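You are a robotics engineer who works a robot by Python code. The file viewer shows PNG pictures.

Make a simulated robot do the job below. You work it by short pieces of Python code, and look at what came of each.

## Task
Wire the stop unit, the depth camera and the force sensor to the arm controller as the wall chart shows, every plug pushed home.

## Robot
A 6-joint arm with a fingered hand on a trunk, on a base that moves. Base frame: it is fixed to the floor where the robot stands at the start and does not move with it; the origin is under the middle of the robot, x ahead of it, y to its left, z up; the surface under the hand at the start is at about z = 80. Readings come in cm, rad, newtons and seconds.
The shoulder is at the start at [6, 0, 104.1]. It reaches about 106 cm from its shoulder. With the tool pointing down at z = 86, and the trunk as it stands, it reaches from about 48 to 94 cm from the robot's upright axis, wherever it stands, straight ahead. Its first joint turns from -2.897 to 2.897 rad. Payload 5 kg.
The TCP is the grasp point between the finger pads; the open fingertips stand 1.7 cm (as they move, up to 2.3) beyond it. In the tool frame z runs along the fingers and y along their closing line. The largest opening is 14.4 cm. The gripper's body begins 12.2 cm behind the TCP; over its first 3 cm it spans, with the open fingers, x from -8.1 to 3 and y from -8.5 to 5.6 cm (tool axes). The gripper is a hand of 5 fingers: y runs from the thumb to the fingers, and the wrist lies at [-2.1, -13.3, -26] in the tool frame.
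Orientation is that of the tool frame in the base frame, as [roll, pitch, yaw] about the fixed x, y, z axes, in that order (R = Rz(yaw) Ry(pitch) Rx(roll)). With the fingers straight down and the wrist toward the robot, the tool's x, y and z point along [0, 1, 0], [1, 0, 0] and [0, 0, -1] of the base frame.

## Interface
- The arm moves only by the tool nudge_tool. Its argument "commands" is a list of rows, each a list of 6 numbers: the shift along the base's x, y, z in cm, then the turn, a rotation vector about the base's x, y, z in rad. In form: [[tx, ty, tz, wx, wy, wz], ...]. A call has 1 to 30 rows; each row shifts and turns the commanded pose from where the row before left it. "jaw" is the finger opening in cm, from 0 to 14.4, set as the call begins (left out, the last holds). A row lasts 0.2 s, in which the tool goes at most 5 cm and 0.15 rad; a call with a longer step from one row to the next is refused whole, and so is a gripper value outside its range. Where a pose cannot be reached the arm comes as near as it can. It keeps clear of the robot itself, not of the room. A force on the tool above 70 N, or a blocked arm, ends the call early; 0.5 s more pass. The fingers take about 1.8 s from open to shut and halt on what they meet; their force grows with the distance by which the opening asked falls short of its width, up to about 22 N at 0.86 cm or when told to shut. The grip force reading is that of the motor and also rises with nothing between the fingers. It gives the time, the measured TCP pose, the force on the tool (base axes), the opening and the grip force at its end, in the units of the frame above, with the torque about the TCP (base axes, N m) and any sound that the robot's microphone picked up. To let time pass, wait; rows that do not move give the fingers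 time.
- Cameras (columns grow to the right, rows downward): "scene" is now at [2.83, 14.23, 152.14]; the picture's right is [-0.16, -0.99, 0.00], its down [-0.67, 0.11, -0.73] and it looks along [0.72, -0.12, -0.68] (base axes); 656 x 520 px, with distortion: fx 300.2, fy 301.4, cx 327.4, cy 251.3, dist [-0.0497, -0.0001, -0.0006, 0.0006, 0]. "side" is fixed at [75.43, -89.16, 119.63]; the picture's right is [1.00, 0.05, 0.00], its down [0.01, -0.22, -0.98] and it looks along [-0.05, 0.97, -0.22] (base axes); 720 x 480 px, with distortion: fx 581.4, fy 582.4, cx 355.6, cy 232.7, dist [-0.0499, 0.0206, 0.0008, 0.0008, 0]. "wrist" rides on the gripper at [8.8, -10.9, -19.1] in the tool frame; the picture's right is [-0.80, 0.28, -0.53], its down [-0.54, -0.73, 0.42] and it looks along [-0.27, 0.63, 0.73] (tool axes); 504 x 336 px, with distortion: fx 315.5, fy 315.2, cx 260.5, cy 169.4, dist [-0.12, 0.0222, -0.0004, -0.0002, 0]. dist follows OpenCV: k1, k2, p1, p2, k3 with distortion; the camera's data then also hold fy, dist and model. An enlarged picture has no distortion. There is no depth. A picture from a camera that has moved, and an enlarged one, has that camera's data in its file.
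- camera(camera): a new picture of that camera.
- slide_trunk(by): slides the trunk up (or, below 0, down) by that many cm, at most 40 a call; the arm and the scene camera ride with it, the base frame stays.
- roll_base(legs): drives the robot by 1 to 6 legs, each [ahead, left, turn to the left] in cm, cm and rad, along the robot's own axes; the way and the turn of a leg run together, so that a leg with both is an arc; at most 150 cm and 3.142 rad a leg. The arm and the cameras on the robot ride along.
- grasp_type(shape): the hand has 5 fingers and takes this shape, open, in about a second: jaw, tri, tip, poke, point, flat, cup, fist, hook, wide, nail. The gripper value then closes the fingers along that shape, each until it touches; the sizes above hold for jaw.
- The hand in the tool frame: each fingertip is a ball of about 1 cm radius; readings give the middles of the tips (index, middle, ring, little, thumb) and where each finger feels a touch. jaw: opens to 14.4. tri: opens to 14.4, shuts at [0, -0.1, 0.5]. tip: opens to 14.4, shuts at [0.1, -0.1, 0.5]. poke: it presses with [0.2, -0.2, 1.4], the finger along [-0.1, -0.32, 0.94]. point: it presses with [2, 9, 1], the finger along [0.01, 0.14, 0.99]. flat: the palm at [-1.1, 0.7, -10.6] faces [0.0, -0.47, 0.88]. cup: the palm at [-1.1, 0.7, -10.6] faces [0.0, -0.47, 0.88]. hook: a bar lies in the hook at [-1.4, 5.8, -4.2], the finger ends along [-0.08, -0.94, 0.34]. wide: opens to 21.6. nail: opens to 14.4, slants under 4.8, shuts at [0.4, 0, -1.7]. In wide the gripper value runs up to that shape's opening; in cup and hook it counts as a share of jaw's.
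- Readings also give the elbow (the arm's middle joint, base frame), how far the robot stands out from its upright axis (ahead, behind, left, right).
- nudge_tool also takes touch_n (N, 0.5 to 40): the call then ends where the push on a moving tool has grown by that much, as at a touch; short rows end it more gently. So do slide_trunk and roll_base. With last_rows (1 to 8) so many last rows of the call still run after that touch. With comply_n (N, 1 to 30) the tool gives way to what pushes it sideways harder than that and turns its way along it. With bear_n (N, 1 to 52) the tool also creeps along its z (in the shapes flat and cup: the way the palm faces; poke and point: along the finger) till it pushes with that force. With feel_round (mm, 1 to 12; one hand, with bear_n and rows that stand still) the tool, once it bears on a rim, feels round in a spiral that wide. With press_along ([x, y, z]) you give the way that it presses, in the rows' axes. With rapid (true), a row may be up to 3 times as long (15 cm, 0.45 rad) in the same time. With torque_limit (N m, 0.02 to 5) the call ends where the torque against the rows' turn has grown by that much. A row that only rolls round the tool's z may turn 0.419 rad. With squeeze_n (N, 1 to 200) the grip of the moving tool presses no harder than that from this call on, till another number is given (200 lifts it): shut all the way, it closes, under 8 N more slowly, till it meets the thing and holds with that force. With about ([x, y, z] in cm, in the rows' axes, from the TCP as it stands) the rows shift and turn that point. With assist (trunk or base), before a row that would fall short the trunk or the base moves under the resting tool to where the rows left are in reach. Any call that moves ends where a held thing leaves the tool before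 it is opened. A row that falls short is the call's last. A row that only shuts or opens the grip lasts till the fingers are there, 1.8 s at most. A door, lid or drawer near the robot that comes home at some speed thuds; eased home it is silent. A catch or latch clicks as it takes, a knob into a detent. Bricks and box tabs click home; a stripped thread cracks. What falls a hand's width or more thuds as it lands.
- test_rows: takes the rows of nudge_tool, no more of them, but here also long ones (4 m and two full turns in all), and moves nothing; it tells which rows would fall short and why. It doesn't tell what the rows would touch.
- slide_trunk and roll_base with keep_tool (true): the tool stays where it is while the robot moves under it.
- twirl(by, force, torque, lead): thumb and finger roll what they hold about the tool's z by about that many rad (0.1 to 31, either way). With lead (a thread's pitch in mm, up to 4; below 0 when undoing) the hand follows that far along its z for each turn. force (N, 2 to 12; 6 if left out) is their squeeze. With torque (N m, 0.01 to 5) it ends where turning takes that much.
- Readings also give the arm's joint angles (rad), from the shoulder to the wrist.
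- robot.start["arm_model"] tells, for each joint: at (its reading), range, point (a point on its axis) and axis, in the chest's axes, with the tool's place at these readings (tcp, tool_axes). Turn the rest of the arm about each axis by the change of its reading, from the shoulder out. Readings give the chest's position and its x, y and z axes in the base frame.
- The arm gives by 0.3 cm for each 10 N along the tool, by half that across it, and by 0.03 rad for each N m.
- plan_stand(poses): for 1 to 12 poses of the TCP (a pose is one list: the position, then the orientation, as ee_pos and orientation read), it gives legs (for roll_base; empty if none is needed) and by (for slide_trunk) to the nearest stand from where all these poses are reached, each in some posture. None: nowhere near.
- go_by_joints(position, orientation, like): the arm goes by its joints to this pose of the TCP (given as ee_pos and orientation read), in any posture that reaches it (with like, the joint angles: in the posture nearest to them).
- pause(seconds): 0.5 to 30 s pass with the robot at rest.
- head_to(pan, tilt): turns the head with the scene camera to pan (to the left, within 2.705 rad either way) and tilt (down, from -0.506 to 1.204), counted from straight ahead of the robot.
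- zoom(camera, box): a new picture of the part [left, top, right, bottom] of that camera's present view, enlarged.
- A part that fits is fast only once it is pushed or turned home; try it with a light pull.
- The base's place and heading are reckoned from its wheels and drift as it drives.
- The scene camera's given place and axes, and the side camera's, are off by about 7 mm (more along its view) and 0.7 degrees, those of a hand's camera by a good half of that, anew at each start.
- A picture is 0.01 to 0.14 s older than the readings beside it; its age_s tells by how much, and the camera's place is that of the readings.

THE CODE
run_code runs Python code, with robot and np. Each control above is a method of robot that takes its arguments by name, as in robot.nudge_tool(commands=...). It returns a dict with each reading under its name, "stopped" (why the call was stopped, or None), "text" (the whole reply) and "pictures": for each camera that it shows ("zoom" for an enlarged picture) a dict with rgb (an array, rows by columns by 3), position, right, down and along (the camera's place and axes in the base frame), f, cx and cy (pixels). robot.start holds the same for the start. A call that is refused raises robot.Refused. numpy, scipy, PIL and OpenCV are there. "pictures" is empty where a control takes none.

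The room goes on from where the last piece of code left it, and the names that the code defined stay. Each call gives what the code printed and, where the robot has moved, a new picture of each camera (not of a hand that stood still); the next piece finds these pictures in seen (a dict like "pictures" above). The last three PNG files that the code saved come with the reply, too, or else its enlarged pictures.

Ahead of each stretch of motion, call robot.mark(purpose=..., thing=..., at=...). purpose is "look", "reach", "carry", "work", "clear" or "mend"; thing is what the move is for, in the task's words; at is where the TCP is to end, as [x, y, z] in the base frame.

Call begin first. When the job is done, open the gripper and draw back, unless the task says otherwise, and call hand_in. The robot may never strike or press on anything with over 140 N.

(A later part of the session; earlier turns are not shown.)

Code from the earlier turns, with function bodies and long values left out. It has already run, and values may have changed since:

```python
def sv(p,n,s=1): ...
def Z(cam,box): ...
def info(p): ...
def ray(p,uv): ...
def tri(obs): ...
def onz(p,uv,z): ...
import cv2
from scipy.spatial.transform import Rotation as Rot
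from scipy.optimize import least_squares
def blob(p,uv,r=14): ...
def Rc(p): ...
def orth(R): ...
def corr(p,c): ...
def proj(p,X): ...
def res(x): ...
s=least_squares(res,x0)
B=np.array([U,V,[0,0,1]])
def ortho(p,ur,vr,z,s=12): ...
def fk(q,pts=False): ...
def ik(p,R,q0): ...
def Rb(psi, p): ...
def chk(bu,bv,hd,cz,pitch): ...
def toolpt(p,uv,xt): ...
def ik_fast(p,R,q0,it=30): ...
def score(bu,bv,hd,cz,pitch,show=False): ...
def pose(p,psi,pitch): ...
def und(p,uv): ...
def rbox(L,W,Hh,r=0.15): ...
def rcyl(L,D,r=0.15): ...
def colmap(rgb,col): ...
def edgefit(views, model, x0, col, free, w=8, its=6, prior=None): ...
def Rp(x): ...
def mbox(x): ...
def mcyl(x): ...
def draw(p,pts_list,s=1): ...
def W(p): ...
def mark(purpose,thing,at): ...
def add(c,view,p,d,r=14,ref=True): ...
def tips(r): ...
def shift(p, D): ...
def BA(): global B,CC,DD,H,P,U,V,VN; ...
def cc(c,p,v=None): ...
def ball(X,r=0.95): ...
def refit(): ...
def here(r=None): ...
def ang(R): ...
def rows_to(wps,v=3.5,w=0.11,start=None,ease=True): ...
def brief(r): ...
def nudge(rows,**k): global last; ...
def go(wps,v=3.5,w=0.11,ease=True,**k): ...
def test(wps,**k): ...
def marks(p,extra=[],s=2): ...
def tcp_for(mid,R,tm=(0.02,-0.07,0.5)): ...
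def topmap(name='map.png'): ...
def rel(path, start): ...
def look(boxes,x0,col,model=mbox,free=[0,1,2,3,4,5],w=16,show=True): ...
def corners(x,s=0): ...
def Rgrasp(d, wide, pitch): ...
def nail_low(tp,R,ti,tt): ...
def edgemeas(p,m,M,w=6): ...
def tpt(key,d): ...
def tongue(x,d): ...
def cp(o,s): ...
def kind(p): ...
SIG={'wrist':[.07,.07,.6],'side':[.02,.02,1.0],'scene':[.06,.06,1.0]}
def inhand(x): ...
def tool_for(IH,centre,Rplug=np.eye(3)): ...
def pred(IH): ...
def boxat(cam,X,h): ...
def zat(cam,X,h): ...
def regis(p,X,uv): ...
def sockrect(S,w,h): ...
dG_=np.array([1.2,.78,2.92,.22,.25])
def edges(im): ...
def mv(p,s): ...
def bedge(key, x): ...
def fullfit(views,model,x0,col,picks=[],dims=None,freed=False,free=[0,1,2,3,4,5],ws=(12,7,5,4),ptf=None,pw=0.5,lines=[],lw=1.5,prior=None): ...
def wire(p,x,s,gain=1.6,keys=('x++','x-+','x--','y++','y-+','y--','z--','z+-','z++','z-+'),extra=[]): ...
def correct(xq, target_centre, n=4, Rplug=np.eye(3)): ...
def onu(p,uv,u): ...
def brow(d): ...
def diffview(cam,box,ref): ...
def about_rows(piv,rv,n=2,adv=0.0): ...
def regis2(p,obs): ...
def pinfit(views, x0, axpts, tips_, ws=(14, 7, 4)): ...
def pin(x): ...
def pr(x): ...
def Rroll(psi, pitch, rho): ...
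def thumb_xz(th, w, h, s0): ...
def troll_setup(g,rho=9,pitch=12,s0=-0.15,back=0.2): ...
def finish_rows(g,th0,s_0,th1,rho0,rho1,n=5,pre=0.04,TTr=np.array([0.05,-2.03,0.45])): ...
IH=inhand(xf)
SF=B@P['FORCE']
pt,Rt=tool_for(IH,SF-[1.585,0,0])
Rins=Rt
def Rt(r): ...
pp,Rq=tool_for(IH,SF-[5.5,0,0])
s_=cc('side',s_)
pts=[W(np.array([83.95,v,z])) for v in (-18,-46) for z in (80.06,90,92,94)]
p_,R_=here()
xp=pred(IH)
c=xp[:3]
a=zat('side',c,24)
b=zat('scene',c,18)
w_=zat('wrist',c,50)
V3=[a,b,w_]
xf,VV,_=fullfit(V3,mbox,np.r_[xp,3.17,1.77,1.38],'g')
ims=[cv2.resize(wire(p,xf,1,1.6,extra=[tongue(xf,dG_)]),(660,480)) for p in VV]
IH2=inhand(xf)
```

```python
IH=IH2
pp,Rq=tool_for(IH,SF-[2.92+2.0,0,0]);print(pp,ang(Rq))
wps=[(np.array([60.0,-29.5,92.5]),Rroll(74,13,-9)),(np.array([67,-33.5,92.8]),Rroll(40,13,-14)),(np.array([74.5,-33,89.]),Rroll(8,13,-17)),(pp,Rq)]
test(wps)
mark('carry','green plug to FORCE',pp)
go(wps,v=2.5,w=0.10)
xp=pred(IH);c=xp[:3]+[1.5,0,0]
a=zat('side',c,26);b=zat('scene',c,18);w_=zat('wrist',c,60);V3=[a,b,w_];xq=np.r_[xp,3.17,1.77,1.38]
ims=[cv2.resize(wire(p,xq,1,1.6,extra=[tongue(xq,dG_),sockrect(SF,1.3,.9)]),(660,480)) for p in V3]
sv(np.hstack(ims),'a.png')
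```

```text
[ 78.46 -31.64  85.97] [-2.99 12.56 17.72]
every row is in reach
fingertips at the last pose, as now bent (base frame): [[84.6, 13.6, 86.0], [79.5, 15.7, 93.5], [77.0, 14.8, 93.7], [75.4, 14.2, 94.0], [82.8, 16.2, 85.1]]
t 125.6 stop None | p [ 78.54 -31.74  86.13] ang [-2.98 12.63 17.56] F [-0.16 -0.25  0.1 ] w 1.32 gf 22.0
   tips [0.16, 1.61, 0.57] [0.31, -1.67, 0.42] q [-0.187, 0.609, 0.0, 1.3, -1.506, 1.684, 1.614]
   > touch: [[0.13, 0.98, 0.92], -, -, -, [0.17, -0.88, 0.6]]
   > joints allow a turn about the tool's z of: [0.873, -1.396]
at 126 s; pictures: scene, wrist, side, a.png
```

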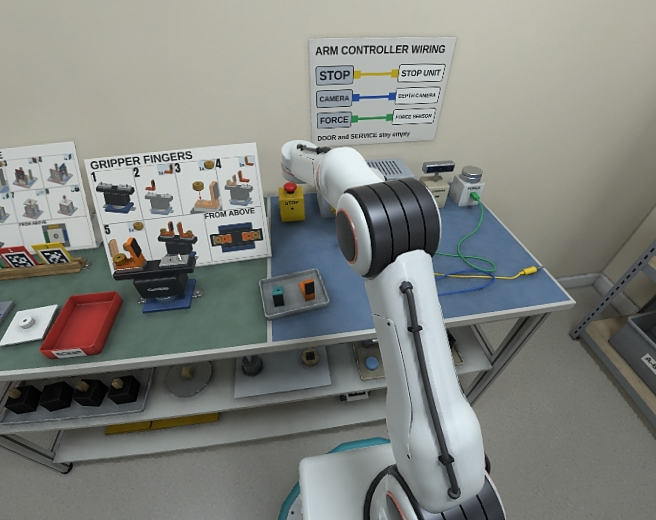

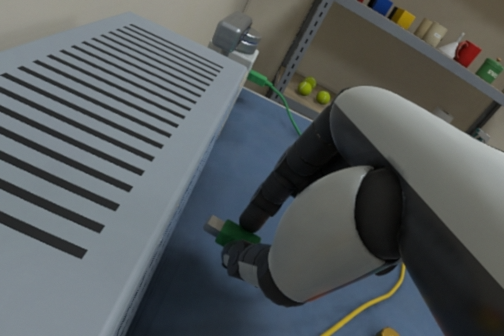

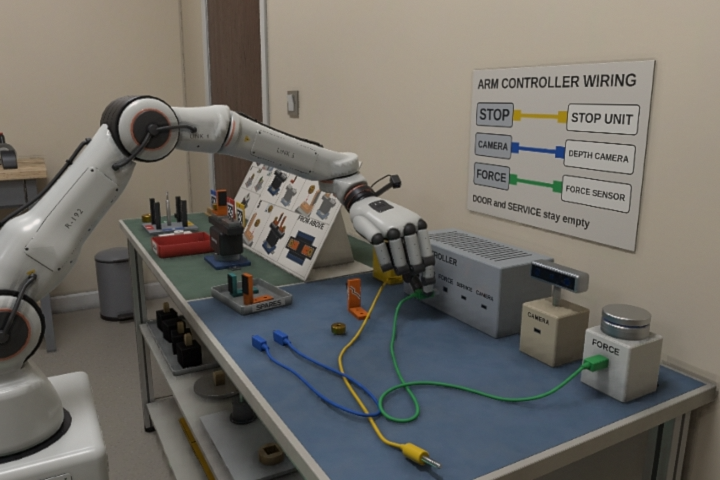

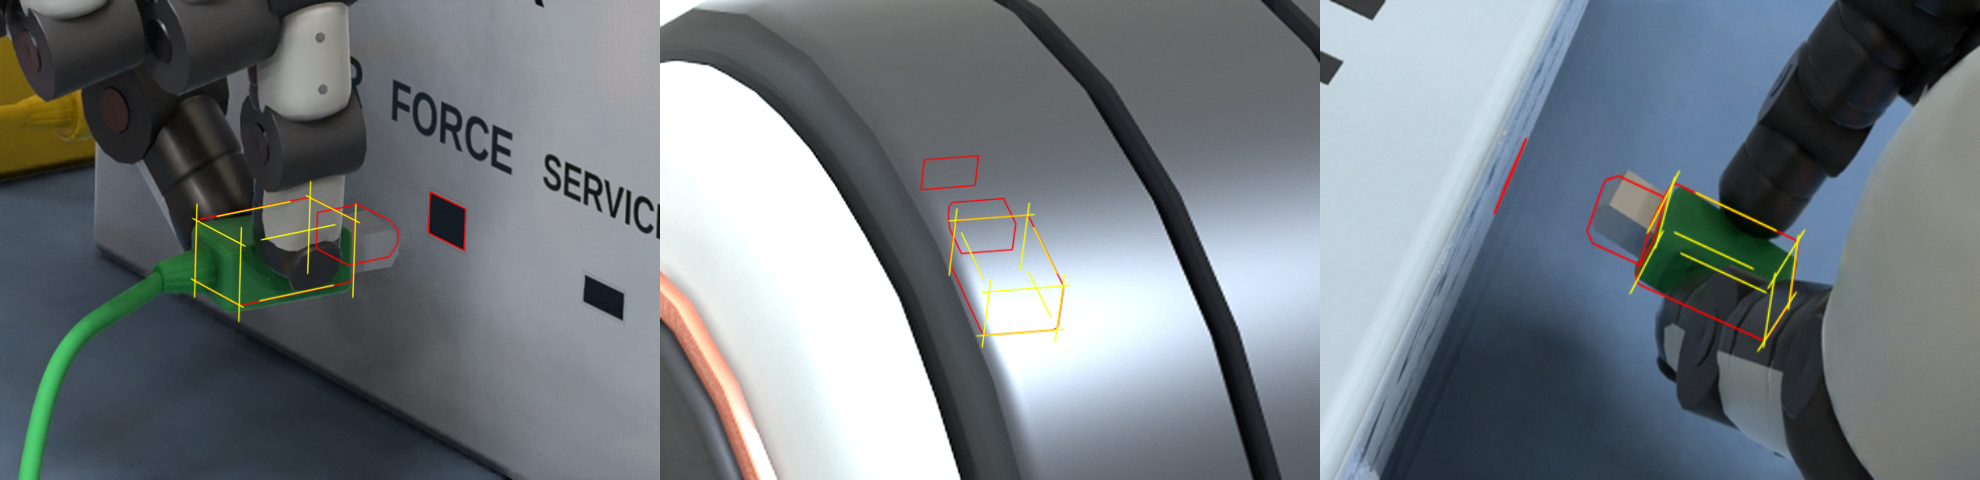

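```python
a=zat('side',c+[-0.7,0,-.2],20);w_=zat('wrist',xp[:3]+[.6,0,0],36)
def gain(p,g): 
    q=dict(p);q['rgb']=np.clip(p['rgb']*g,0,255).astype(np.uint8);return q
sv(gain(a,2.2),'a.png',1.5);sv(gain(w_,2.0),'b.png',2)
x0=xq.copy();x0[2]-=.2;x0[3]=10
xf,VV,_=fullfit([a,w_],mbox,x0,'g');print(xp)
ims=[cv2.resize(wire(p,xf,1,2.0,extra=[tongue(xf,dG_)]),(900,600)) for p in VV]
sv(np.hstack(ims),'c.png');IH3=inhand(xf)
```

```text
fit [ 79.06 -31.87  85.06   3.19  -2.21  -8.11   3.17   1.77   1.38] sd [0.07 0.09 0.04 0.63 0.18 0.26] 
 shift [ 0.    0.   -1.27  0.    0.02 -0.47] n [113, 99] med 0.28 
[ 79.11 -31.93  85.21   0.15  -0.07   0.03]
in tool [ 0.28 -0.23  1.14] [-160.56  -12.01    5.67]
at 126 s; pictures: a.png, b.png, c.png
```

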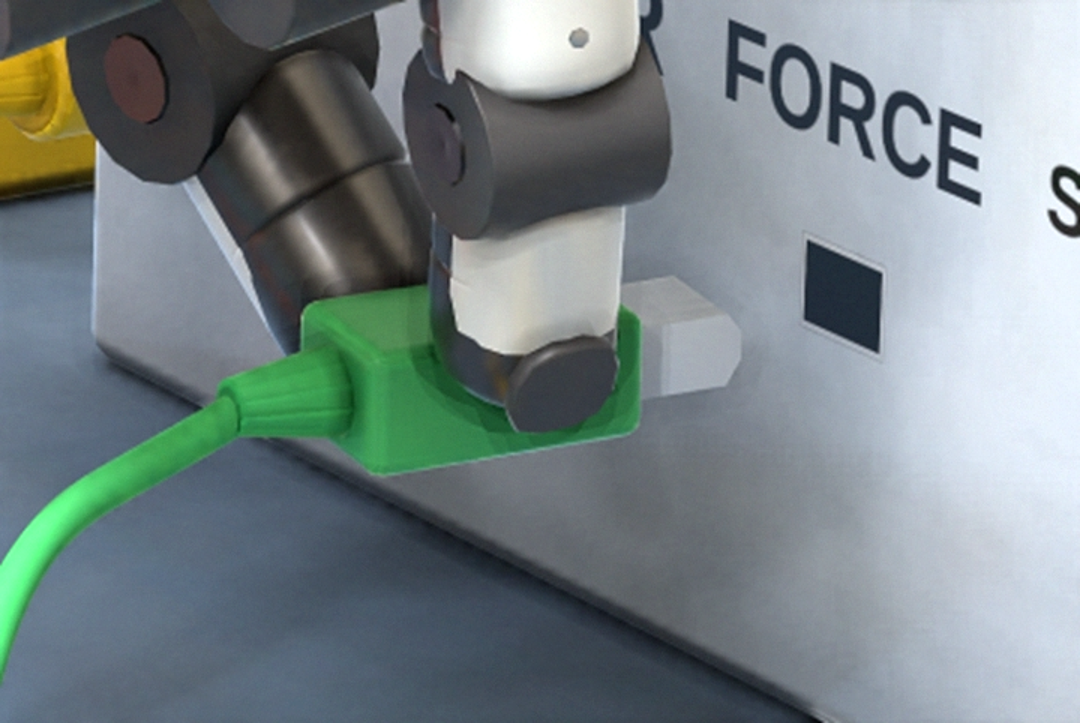

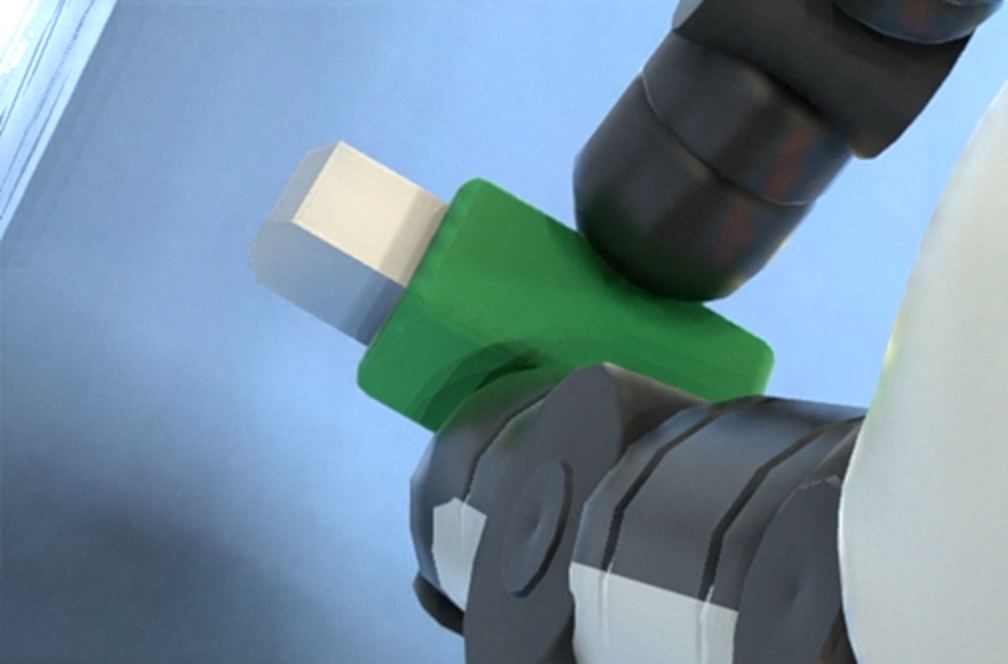

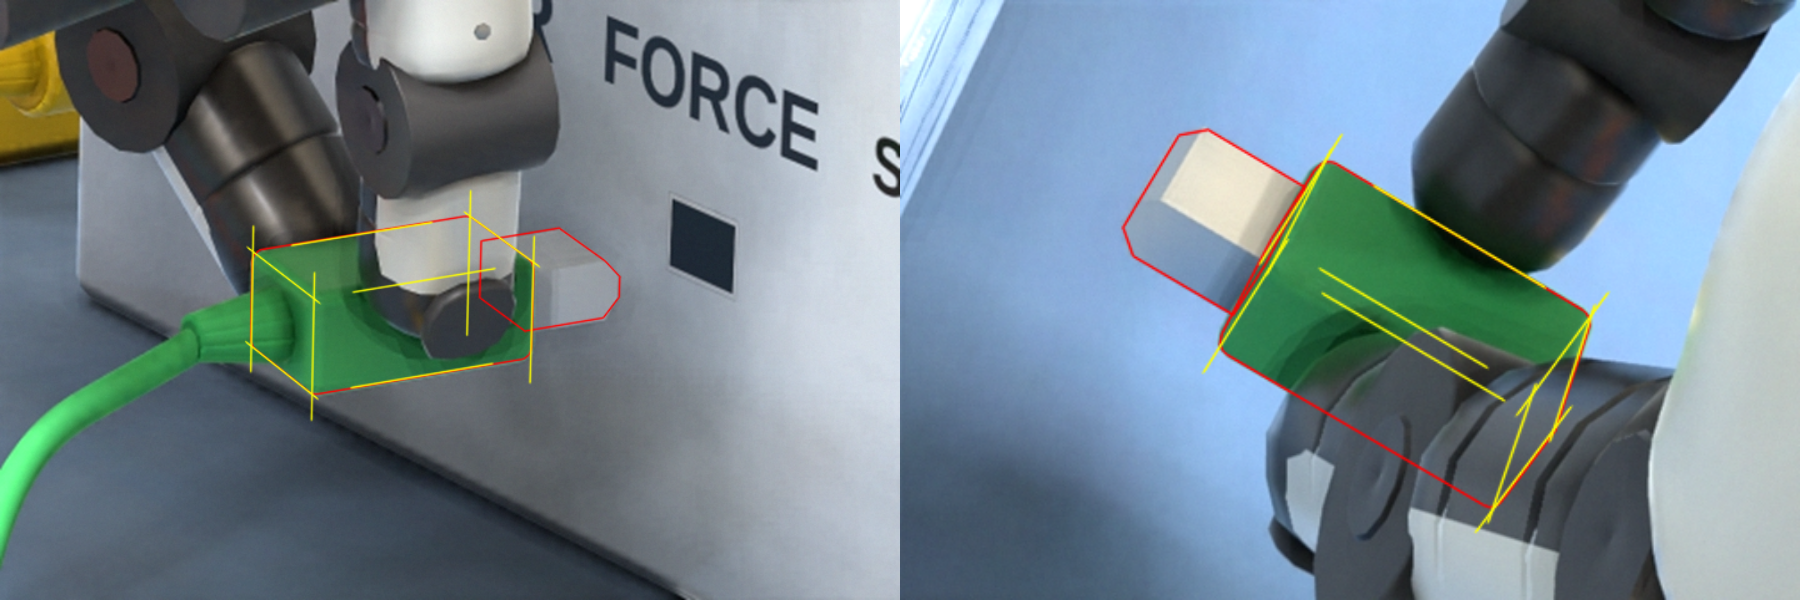

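```python
print(B@w_['position'])
w2=zat('wrist',SF+[-1.5,0,0],60)
ex=[sockrect(SF,1.3,.9),sockrect(B@P['SERV'],1.3,.55),sockrect(B@P['CAM'],1.3,.55),sockrect(B@P['DOOR'],.6,.6)]+[W(np.array([83.95,v,80.06]))[None] for v in range(-44,-20,2)]
sv(gain(w2,1.5),'a.png',2.5);sv(draw(gain(w2,1.5),ex,2.5),'b.png')
w3=zat('wrist',SF,20);sv(gain(w3,1.5),'c.png',2)
```

```text
[ 83.45 -15.01 102.97]
at 126 s; pictures: a.png, b.png, c.png
```

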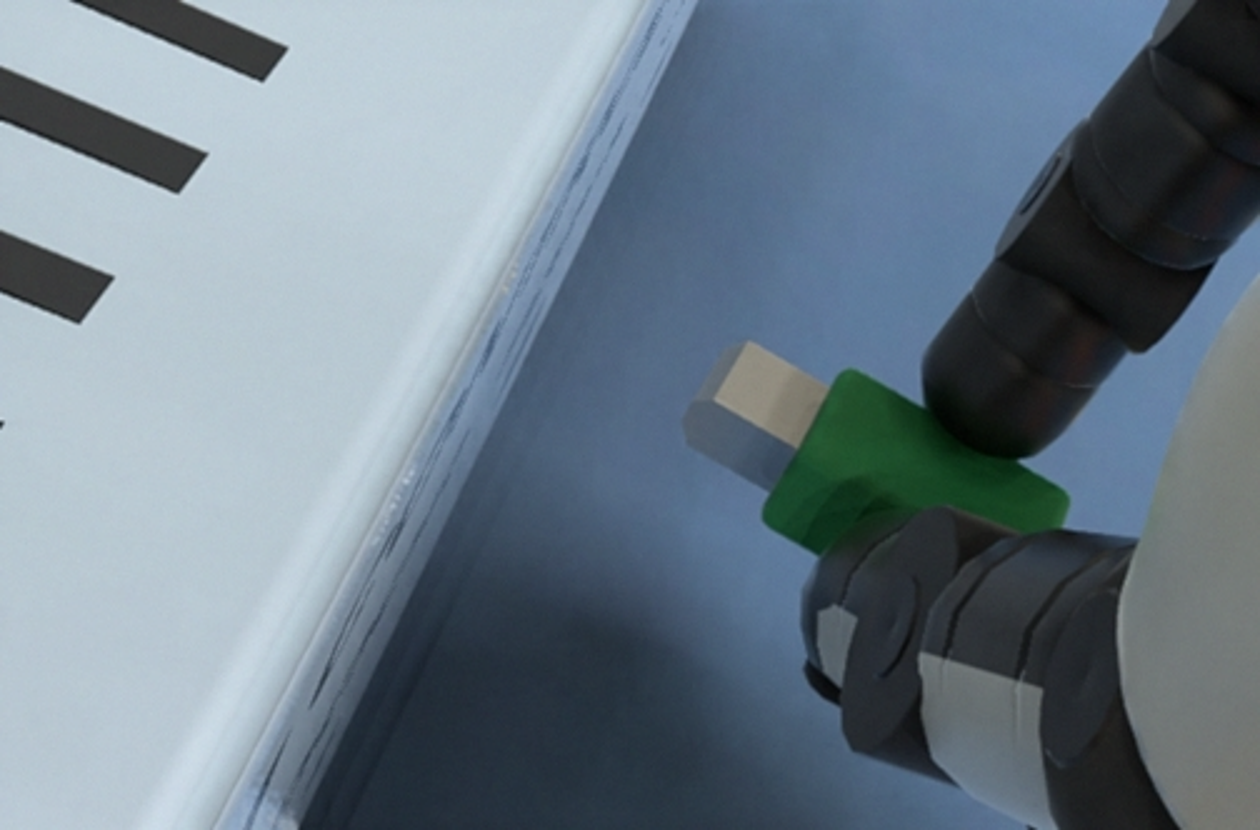

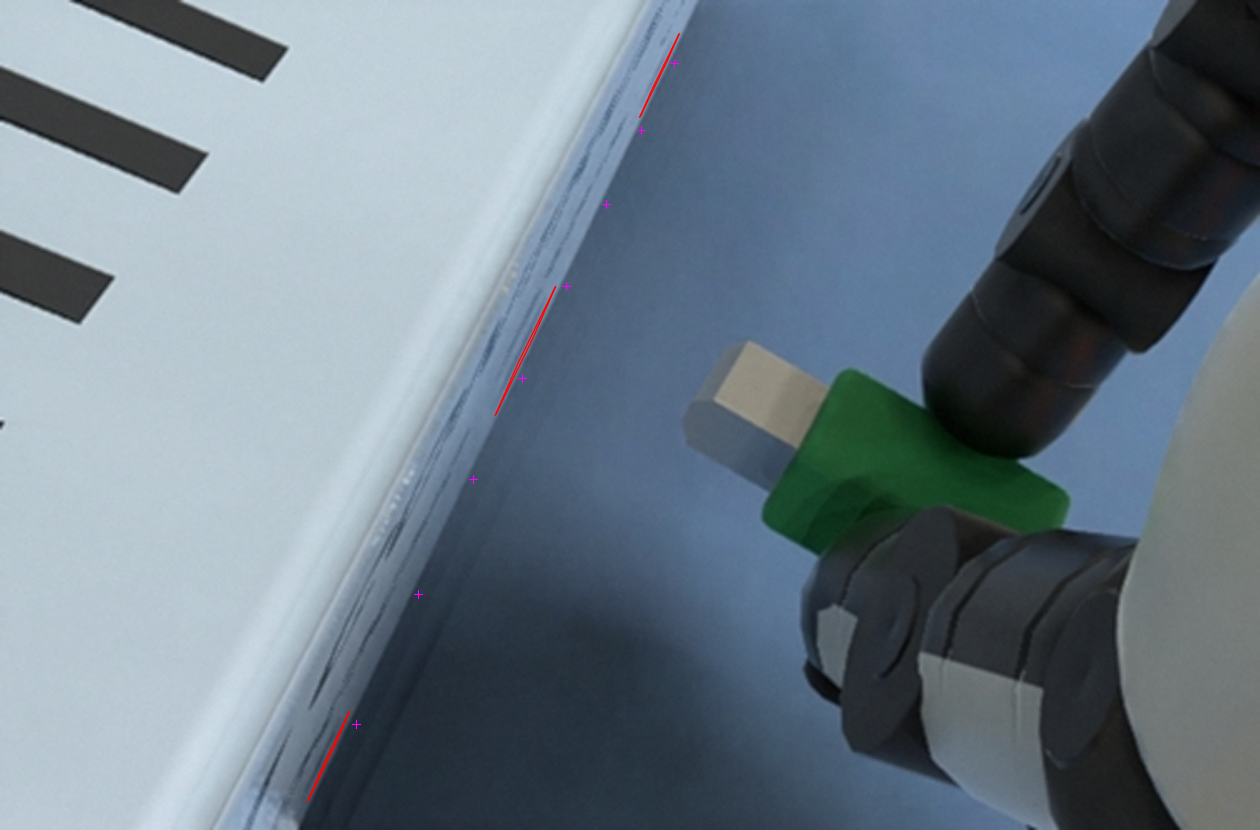

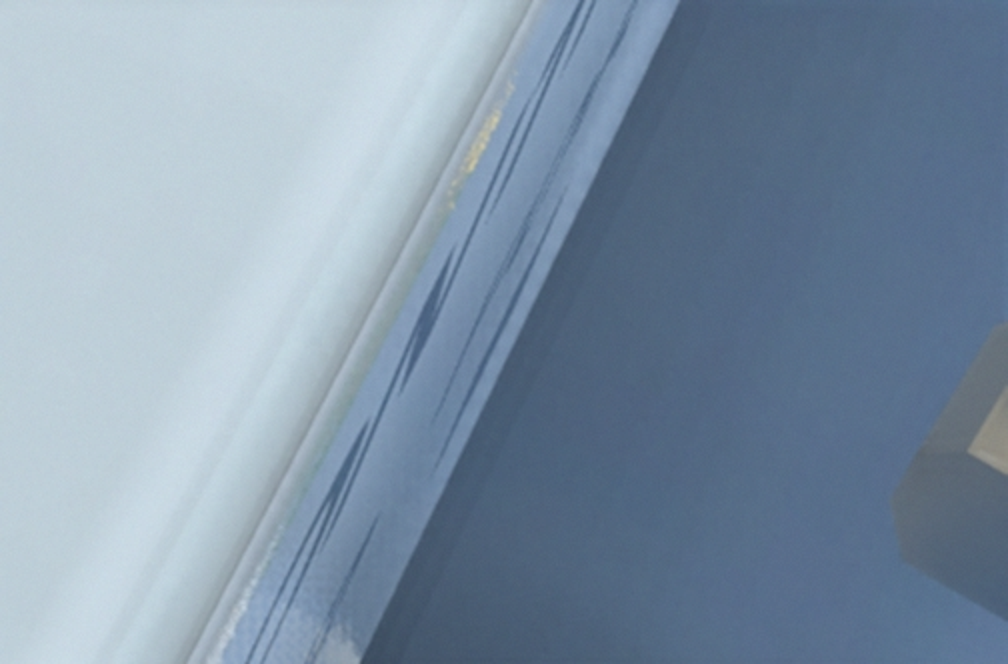

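```python
w4=zat('wrist',SF,14)
g_=w4['rgb'].astype(float).mean(2);g_=g_-cv2.GaussianBlur(g_,(0,0),6)
im=np.clip(128+g_*10,0,255).astype(np.uint8);q=dict(w4);q['rgb']=np.dstack([im]*3)
sv(draw(q,[sockrect(SF,1.3,.9)],2.5),'a.png')
print(proj(w4,sockrect(SF,1.3,.9)),proj(w4,W(SF)),w4['f'])
```

```text
[[266.5  142.37]
 [305.34  53.98]
 [200.59 277.74]
 [239.85 188.09]] [253.61 164.47] 3617.2
at 126 s; pictures: a.png
```

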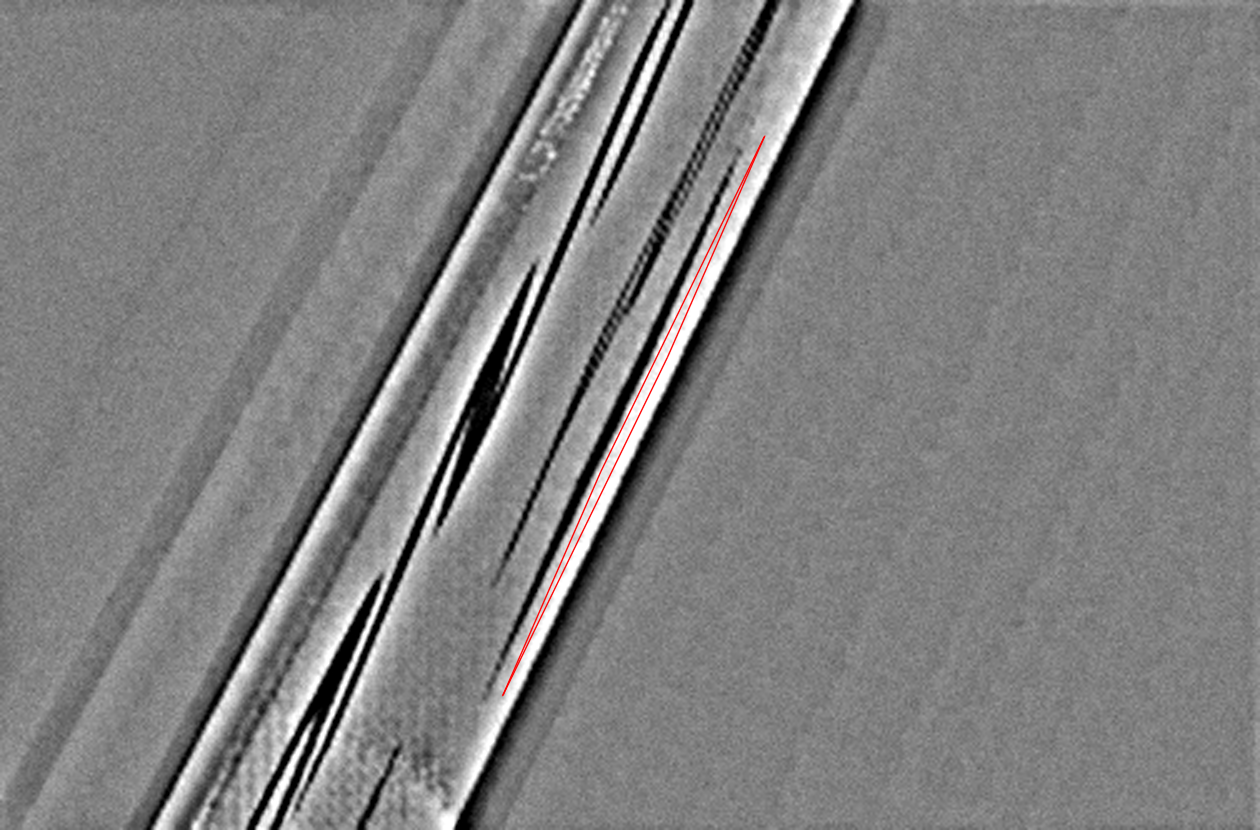

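```python
uv=proj(w4,W(SF))+np.array([-19.5,5])/2.5
s_=least_squares(lambda s:proj(mv(w4,[s[0],s[1],0]),W(SF))-uv,[0,0]).x;print(s_)
dpos=mv(w4,[s_[0],s_[1],0])['position']-w4['position']
wr=dict(w_);wr['position']=w_['position']+dpos
# side view registration on the socket
e=cp((0,0),1.5)
cs=np.mean([e(806,236),e(883,269),e(879,355),e(803,320)],0)
ar=regis(a,SF,cs)
SIG['wrist']=[.015,.02,.3];print(SIG)
e2=cp((0,0),2)
picks=[(1,'sru',e2(340,141)),(1,'slu',e2(293,219)),(0,'sru',e(726,316)),(0,'srd',e(724,386)),(0,'slu',e(673,276))]
xf2,VV,_=fullfit([ar,wr],mbox,xf,'g',picks=picks,dims=dG_)
ims=[cv2.resize(wire(p,xf2,1,2.0,extra=[tongue(xf2,dG_),sockrect(SF,1.3,.9)]),(900,600)) for p in VV]
sv(np.hstack(ims),'c.png');IH3=inhand(xf2)
print('tip',xf2[:3]+Rp(xf2)[:,0]*2.92-SF)
xf3,VV3,_=fullfit([ar,wr],mbox,xf,'g',picks=picks,dims=dG_,free=[0,1,2,3,4,5,6,7,8])
```

```text
[ 0.05 -0.01]
view shift [0.   0.01]
{'wrist': [0.015, 0.02, 0.3], 'side': [0.02, 0.02, 0.3], 'scene': [0.06, 0.06, 0.3]}
fit [ 79.02 -31.92  85.07   3.13  -2.16  -8.23   3.17   1.77   1.38] sd [0.02 0.03 0.02 0.6  0.17 0.25] 
 shift [-0.    0.   -1.41 -0.    0.   -0.44] n [109, 98] med 0.29 
in tool [ 0.25 -0.17  1.14] [-160.65  -12.09    5.77]
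tip [-2.04 -0.51  0.14]
fit [ 79.02 -31.93  85.07   4.06  -2.14  -8.01   3.15   1.78   1.33] sd [0.02 0.03 0.02 0.65 0.17 0.24 0.01 0.03 0.02] 
 shift [ 0.   -0.   -0.05  0.    0.   -0.06] n [113, 97] med 0.23
at 126 s; pictures: c.png
```

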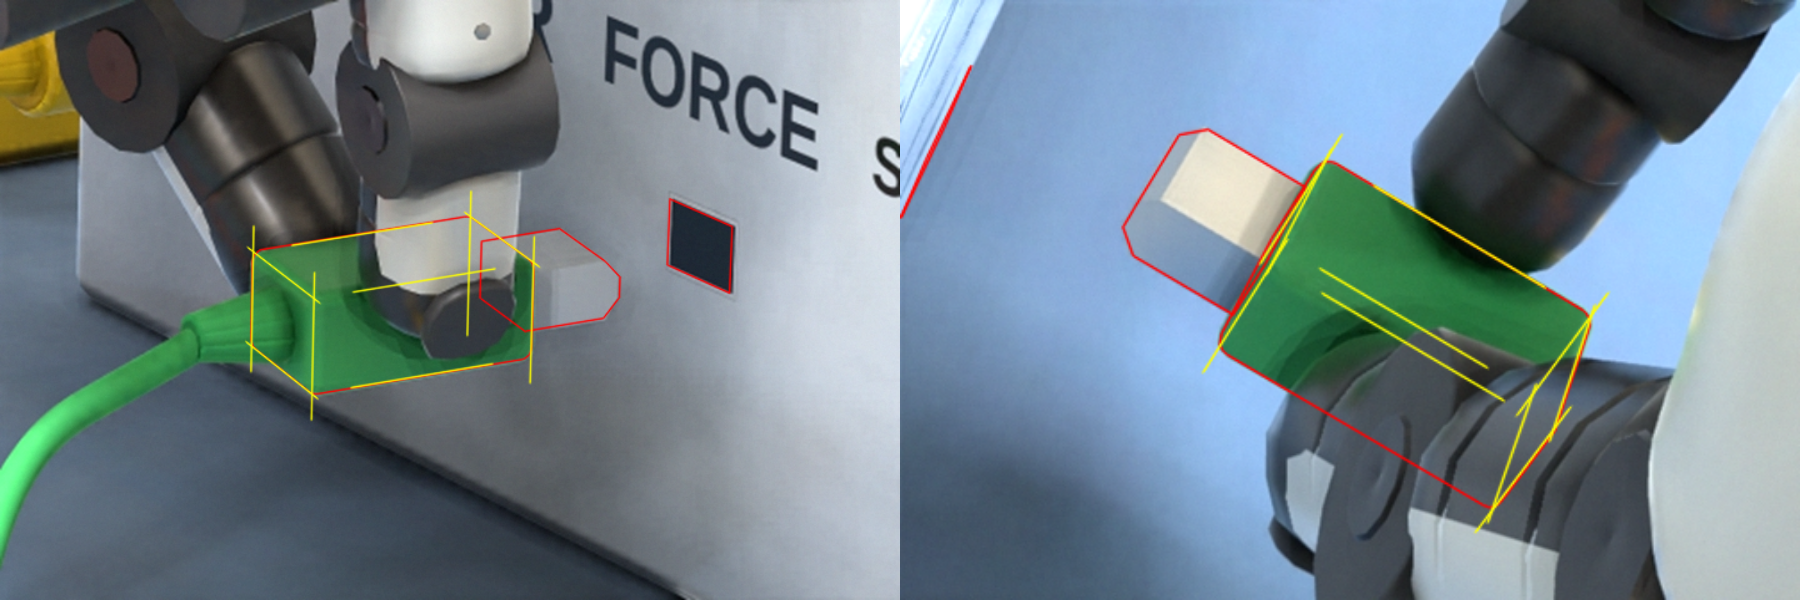

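```python
xm=xf2.copy();xm[3]=3.5
mark('carry','green plug to FORCE',here()[0]+[1.5,0,0])
rows=correct(xm,SF-[3.45,0,0],n=4)
nudge(rows)
def meas(IH,S,col='g',dims=(3.17,1.77,1.38),hs=20,hw=40,off=[.9,0,0]):
    xp=pred(IH);c=xp[:3]+off
    a=zat('side',c,hs);w=zat('wrist',c,hw);return a,w,np.r_[xp,dims]
a,w_,xq=meas(IH3,SF)
wr=dict(w_);wr['position']=w_['position']+dpos
xf,VV,_=fullfit([a,wr],mbox,xq,'g');print(xq)
sv(draw(gain(VV[0],2.2),[tongue(xf,dG_),sockrect(SF,1.3,.9)],1.5),'a.png');sv(draw(gain(VV[1],2.0),[tongue(xf,dG_),sockrect(SF,1.3,.9)],2),'b.png')
print('tip',xf[:3]+Rp(xf)[:,0]*2.92-SF)
```

```text
t 127.3 stop None | p [ 80.07 -31.55  86.08] ang [ 5.96  9.65 21.19] F [ 0.15 -0.33 -1.4 ] w 1.29 gf 21.7
   tips [0.02, 1.48, 0.49] [0.24, -1.67, 0.35] q [-0.194, 0.606, 0.0, 1.333, -1.543, 1.581, 1.578]
   > touch: [[0.1, 1.04, 0.8], -, -, -, [0.07, -0.94, 0.6]]
   > joints allow a turn about the tool's z of: [0.873, -1.396]
fit [ 80.56 -31.71  85.    -1.29   0.59   1.53   3.17   1.77   1.38] sd [0.02 0.04 0.03 0.52 0.19 0.31] 
 shift [ 0.02 -0.   -1.08  0.    0.02 -0.59] n [88, 88] med 0.28 
[ 80.53 -31.74  85.01  -0.76   0.28  -0.21   3.17   1.77   1.38]
tip [-0.46  0.2  -0.07]
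at 127 s; pictures: scene, wrist, side, a.png, b.png
```

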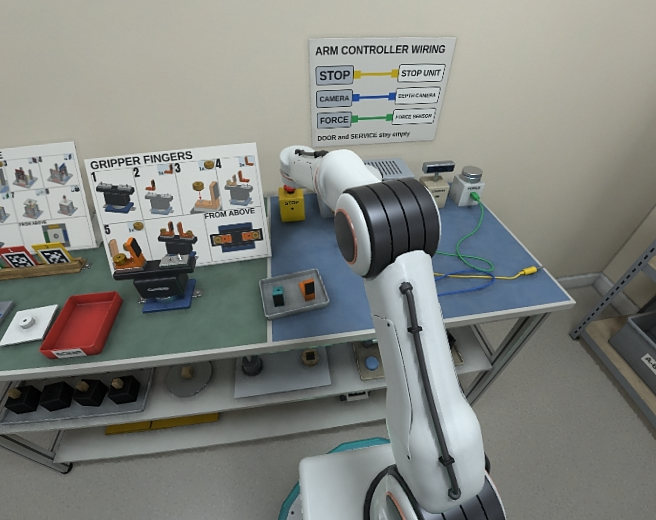

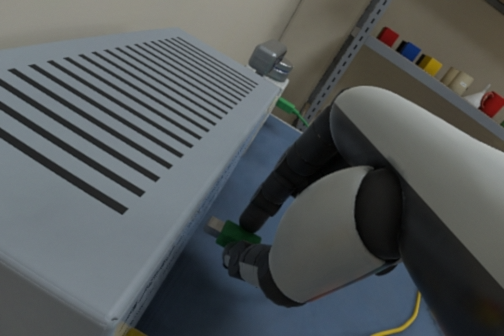

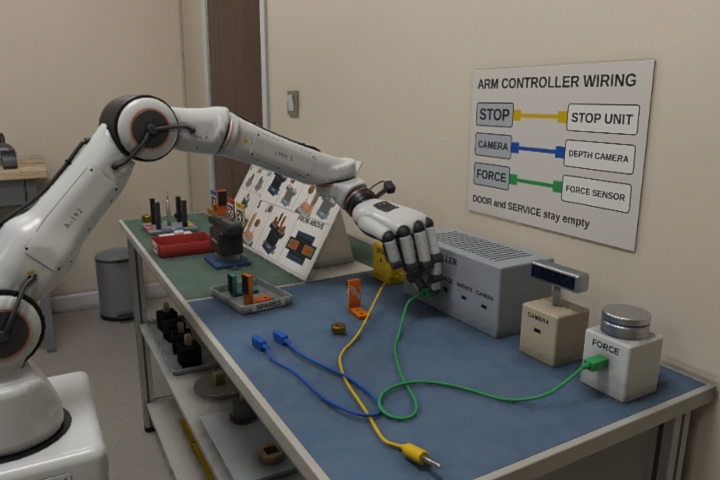

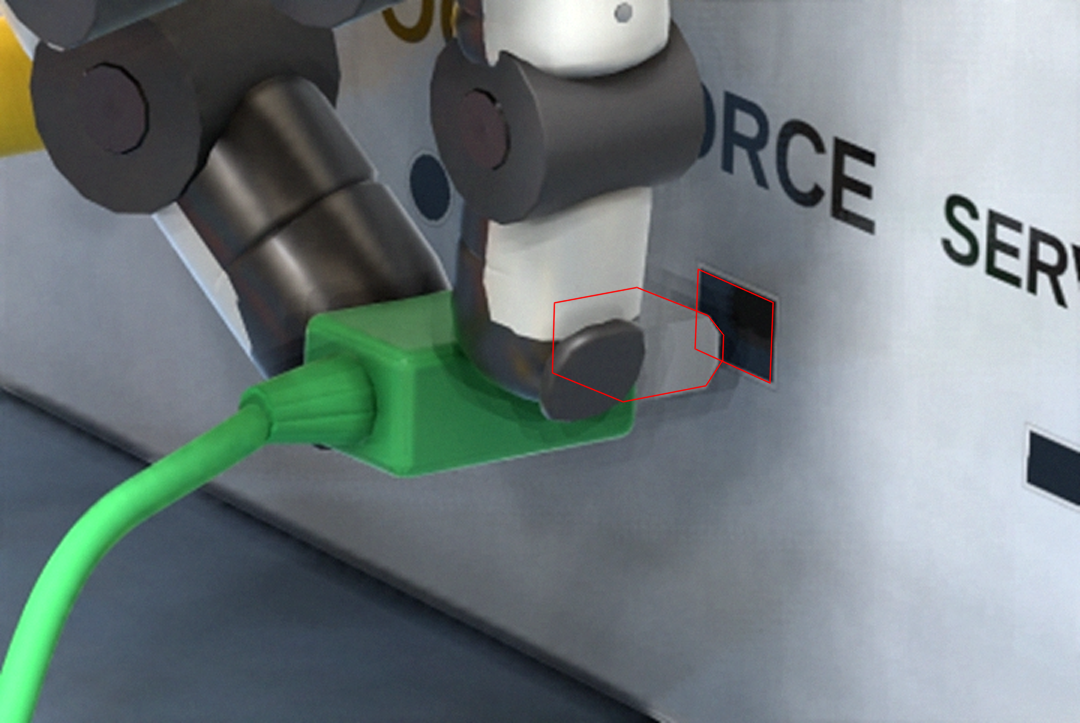

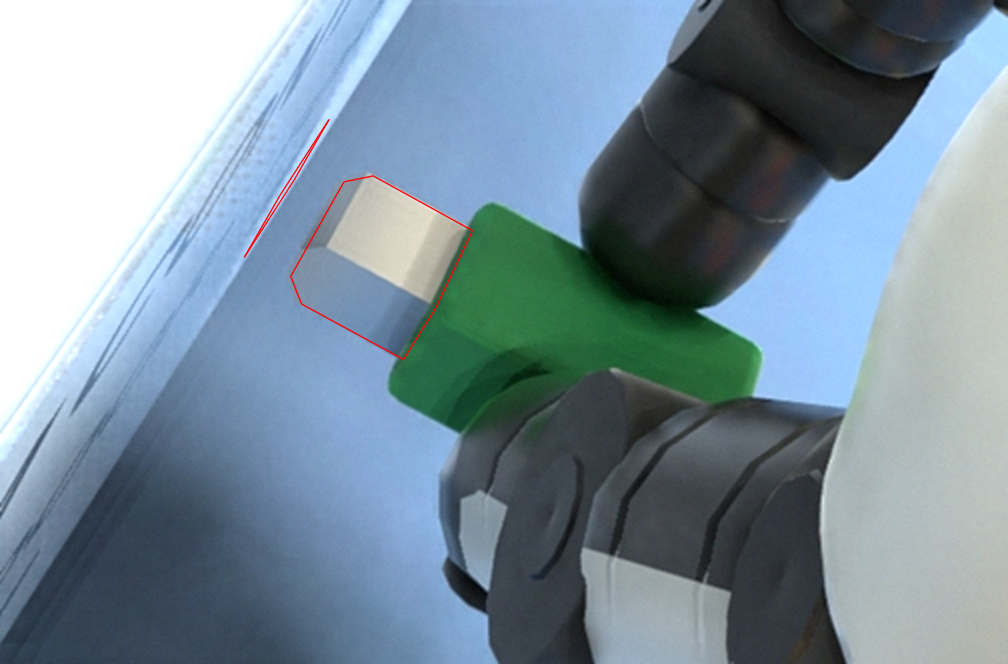

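```python
w4=zat('wrist',SF,14);print(B@w4['position'])
def enh(p,k=10,s=6):
    g_=p['rgb'].astype(float).mean(2);g_=g_-cv2.GaussianBlur(g_,(0,0),s)
    im=np.clip(128+g_*k,0,255).astype(np.uint8);q=dict(p);q['rgb']=np.dstack([im]*3);return q
sv(draw(enh(w4),[sockrect(SF,1.3,.9)],2.5),'a.png')
print((proj(w4,W(SF))+.5)*2.5-.5)
sv(gain(a,2.2),'b.png',1.5)
```

```text
[ 83.3  -13.25 101.62]
[635.61 413.12]
at 127 s; pictures: a.png, b.png
```

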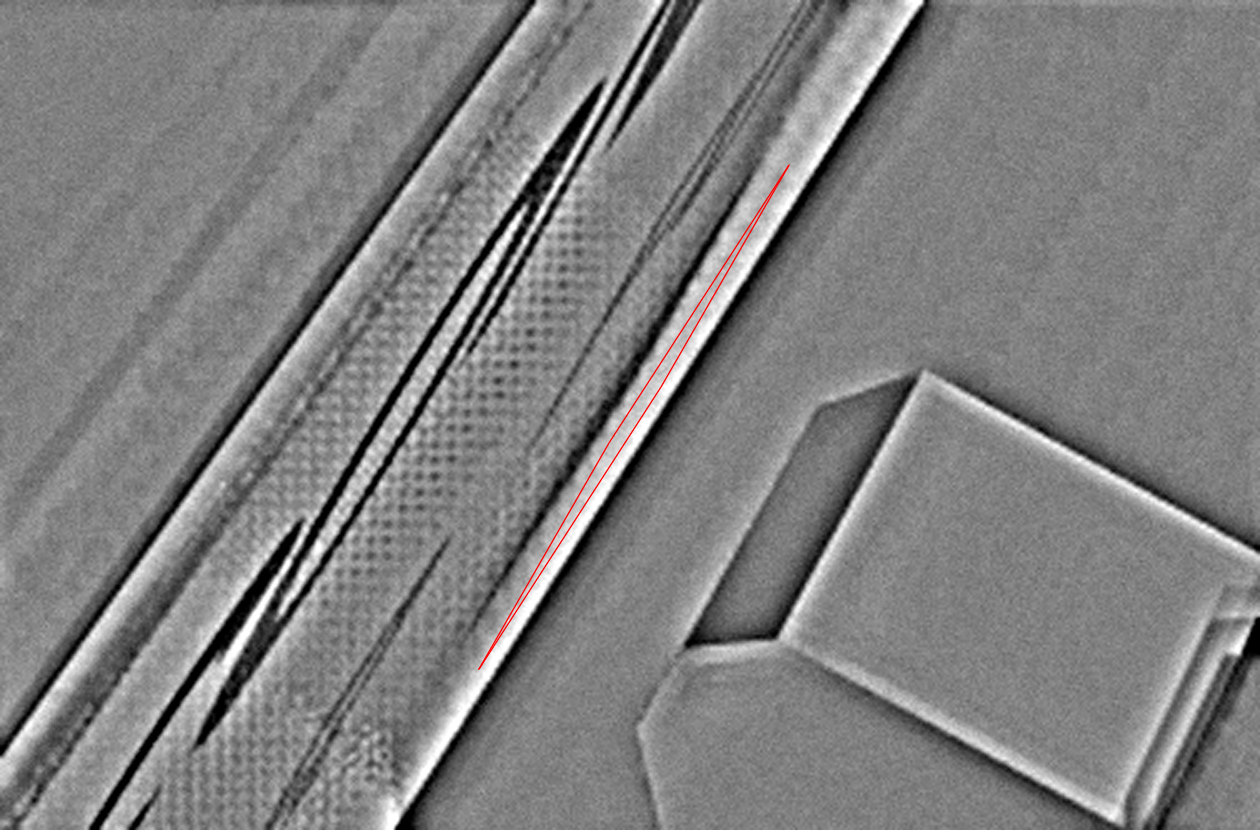

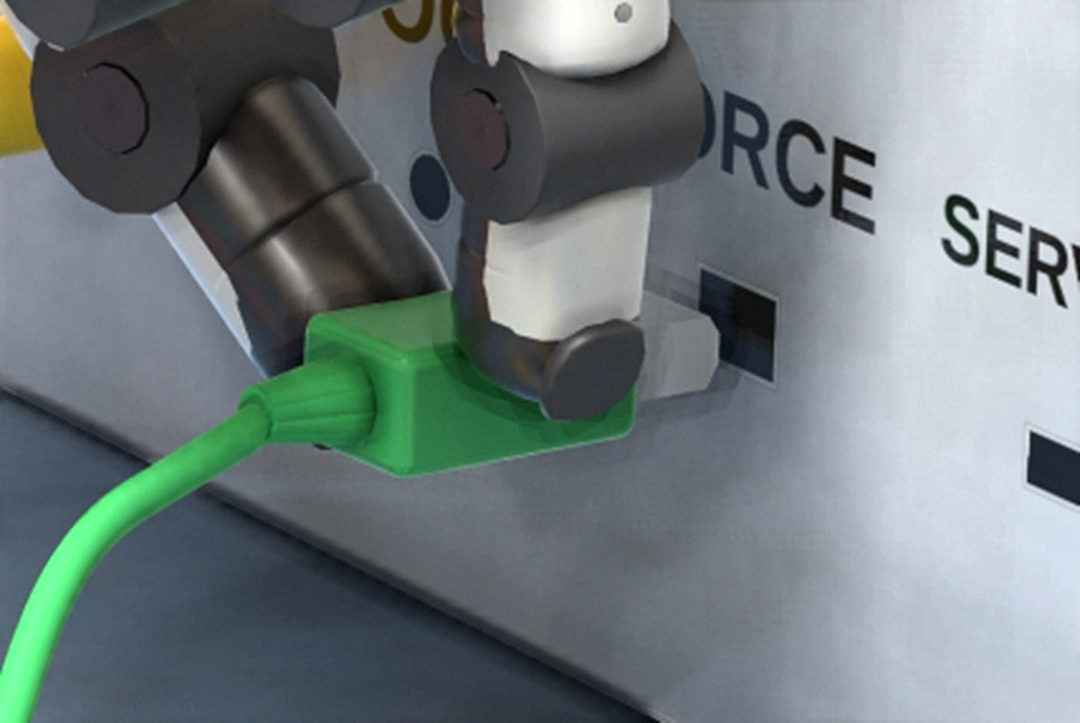

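```python
def dreg(w4,S,disp,s):
    uv=(np.array(disp)+.5)/s-.5
    s_=least_squares(lambda q:proj(mv(w4,[q[0],q[1],0]),W(S))-uv,[0,0]).x;print('reg',s_)
    return mv(w4,[s_[0],s_[1],0])['position']-w4['position']
def sh(p,d): q=dict(p);q['position']=p['position']+d;return q
dpos=dreg(w4,SF,(613,405),2.5)
cs=np.mean([e(699,265),e(777,298),e(774,385),e(696,350)],0);ar=regis(a,SF,cs)
picks=[(1,'sru',e2(368,173)),(1,'slu',e2(327,247)),(0,'sru',e(705,314)),(0,'srd',e(704,389))]
xf2,VV,_=fullfit([ar,sh(w_,dpos)],mbox,np.r_[xf[:6],3.15,1.78,1.33],'g',picks=picks,dims=dG_)
print('tip',xf2[:3]+Rp(xf2)[:,0]*2.92-SF)
IH3=inhand(xf2)
```

```text
reg [0.06 0.02]
view shift [0. 0.]
fit [ 80.55 -31.71  85.    -0.52   0.63   1.64   3.15   1.78   1.33] sd [0.02 0.03 0.02 0.5  0.17 0.28] 
 shift [ 0.01 -0.    0.05  0.    0.01 -0.28] n [90, 91] med 0.23 
tip [-0.47  0.21 -0.08]
in tool [ 0.27 -0.2   1.15] [-160.03  -11.78    3.88]
at 127 s; pictures: none, as the robot has not moved
```

```python
mark('work','green plug into FORCE',here()[0]+[1.8,-.15,0])
xm=xf2.copy()
rows=correct(xm,SF-[3.2,0.02,0],n=2,Rplug=Rot.from_euler('z',0.4,degrees=True).as_matrix())+[brow((.12,0,0))]*13
nudge(rows,touch_n=5)
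a,w_,xq=meas(IH3,SF,dims=(3.15,1.78,1.33))
xf,VV,_=fullfit([a,sh(w_,dpos)],mbox,xq,'g');print(xq)
sv(draw(gain(VV[0],2.2),[sockrect(SF,1.3,.9)],1.5),'a.png');sv(draw(gain(VV[1],2.0),[sockrect(SF,1.3,.9)],2),'b.png')
print('tip',xf[:3]+Rp(xf)[:,0]*2.92-SF)
```

```text
t 129.2 stop stopped in row 8: the held thing left the tool; the commanded pose is now the measured one | p [ 80.66 -31.55  86.06] ang [ 4.57 10.52 20.4 ] F [ 0.42  0.68 -0.4 ] w 0.0 gf 4.5
   tips [0.2, 1.14, 0.65] [0.02, -1.18, 0.37] q [-0.188, 0.628, 0.0, 1.293, -1.534, 1.599, 1.573]
   > joints allow a turn about the tool's z of: [0.873, -1.396]
   > stopped in row 8: the held thing left the tool; the commanded pose is now the measured one
fit [ 84.92 -13.89  99.99  -3.43   6.91   2.     3.15   1.78   1.33] sd [0. 0. 0. 0. 0. 0.] 
 shift [ 0.  0. -0. -0.  0.  0.] n [0, 0] med 0.0 
[ 81.15 -31.7   84.98   0.33  -0.12   0.56   3.15   1.78   1.33]
tip [ 3.87 18.04 14.59]
at 129 s; pictures: scene, wrist, side, a.png, b.png
```

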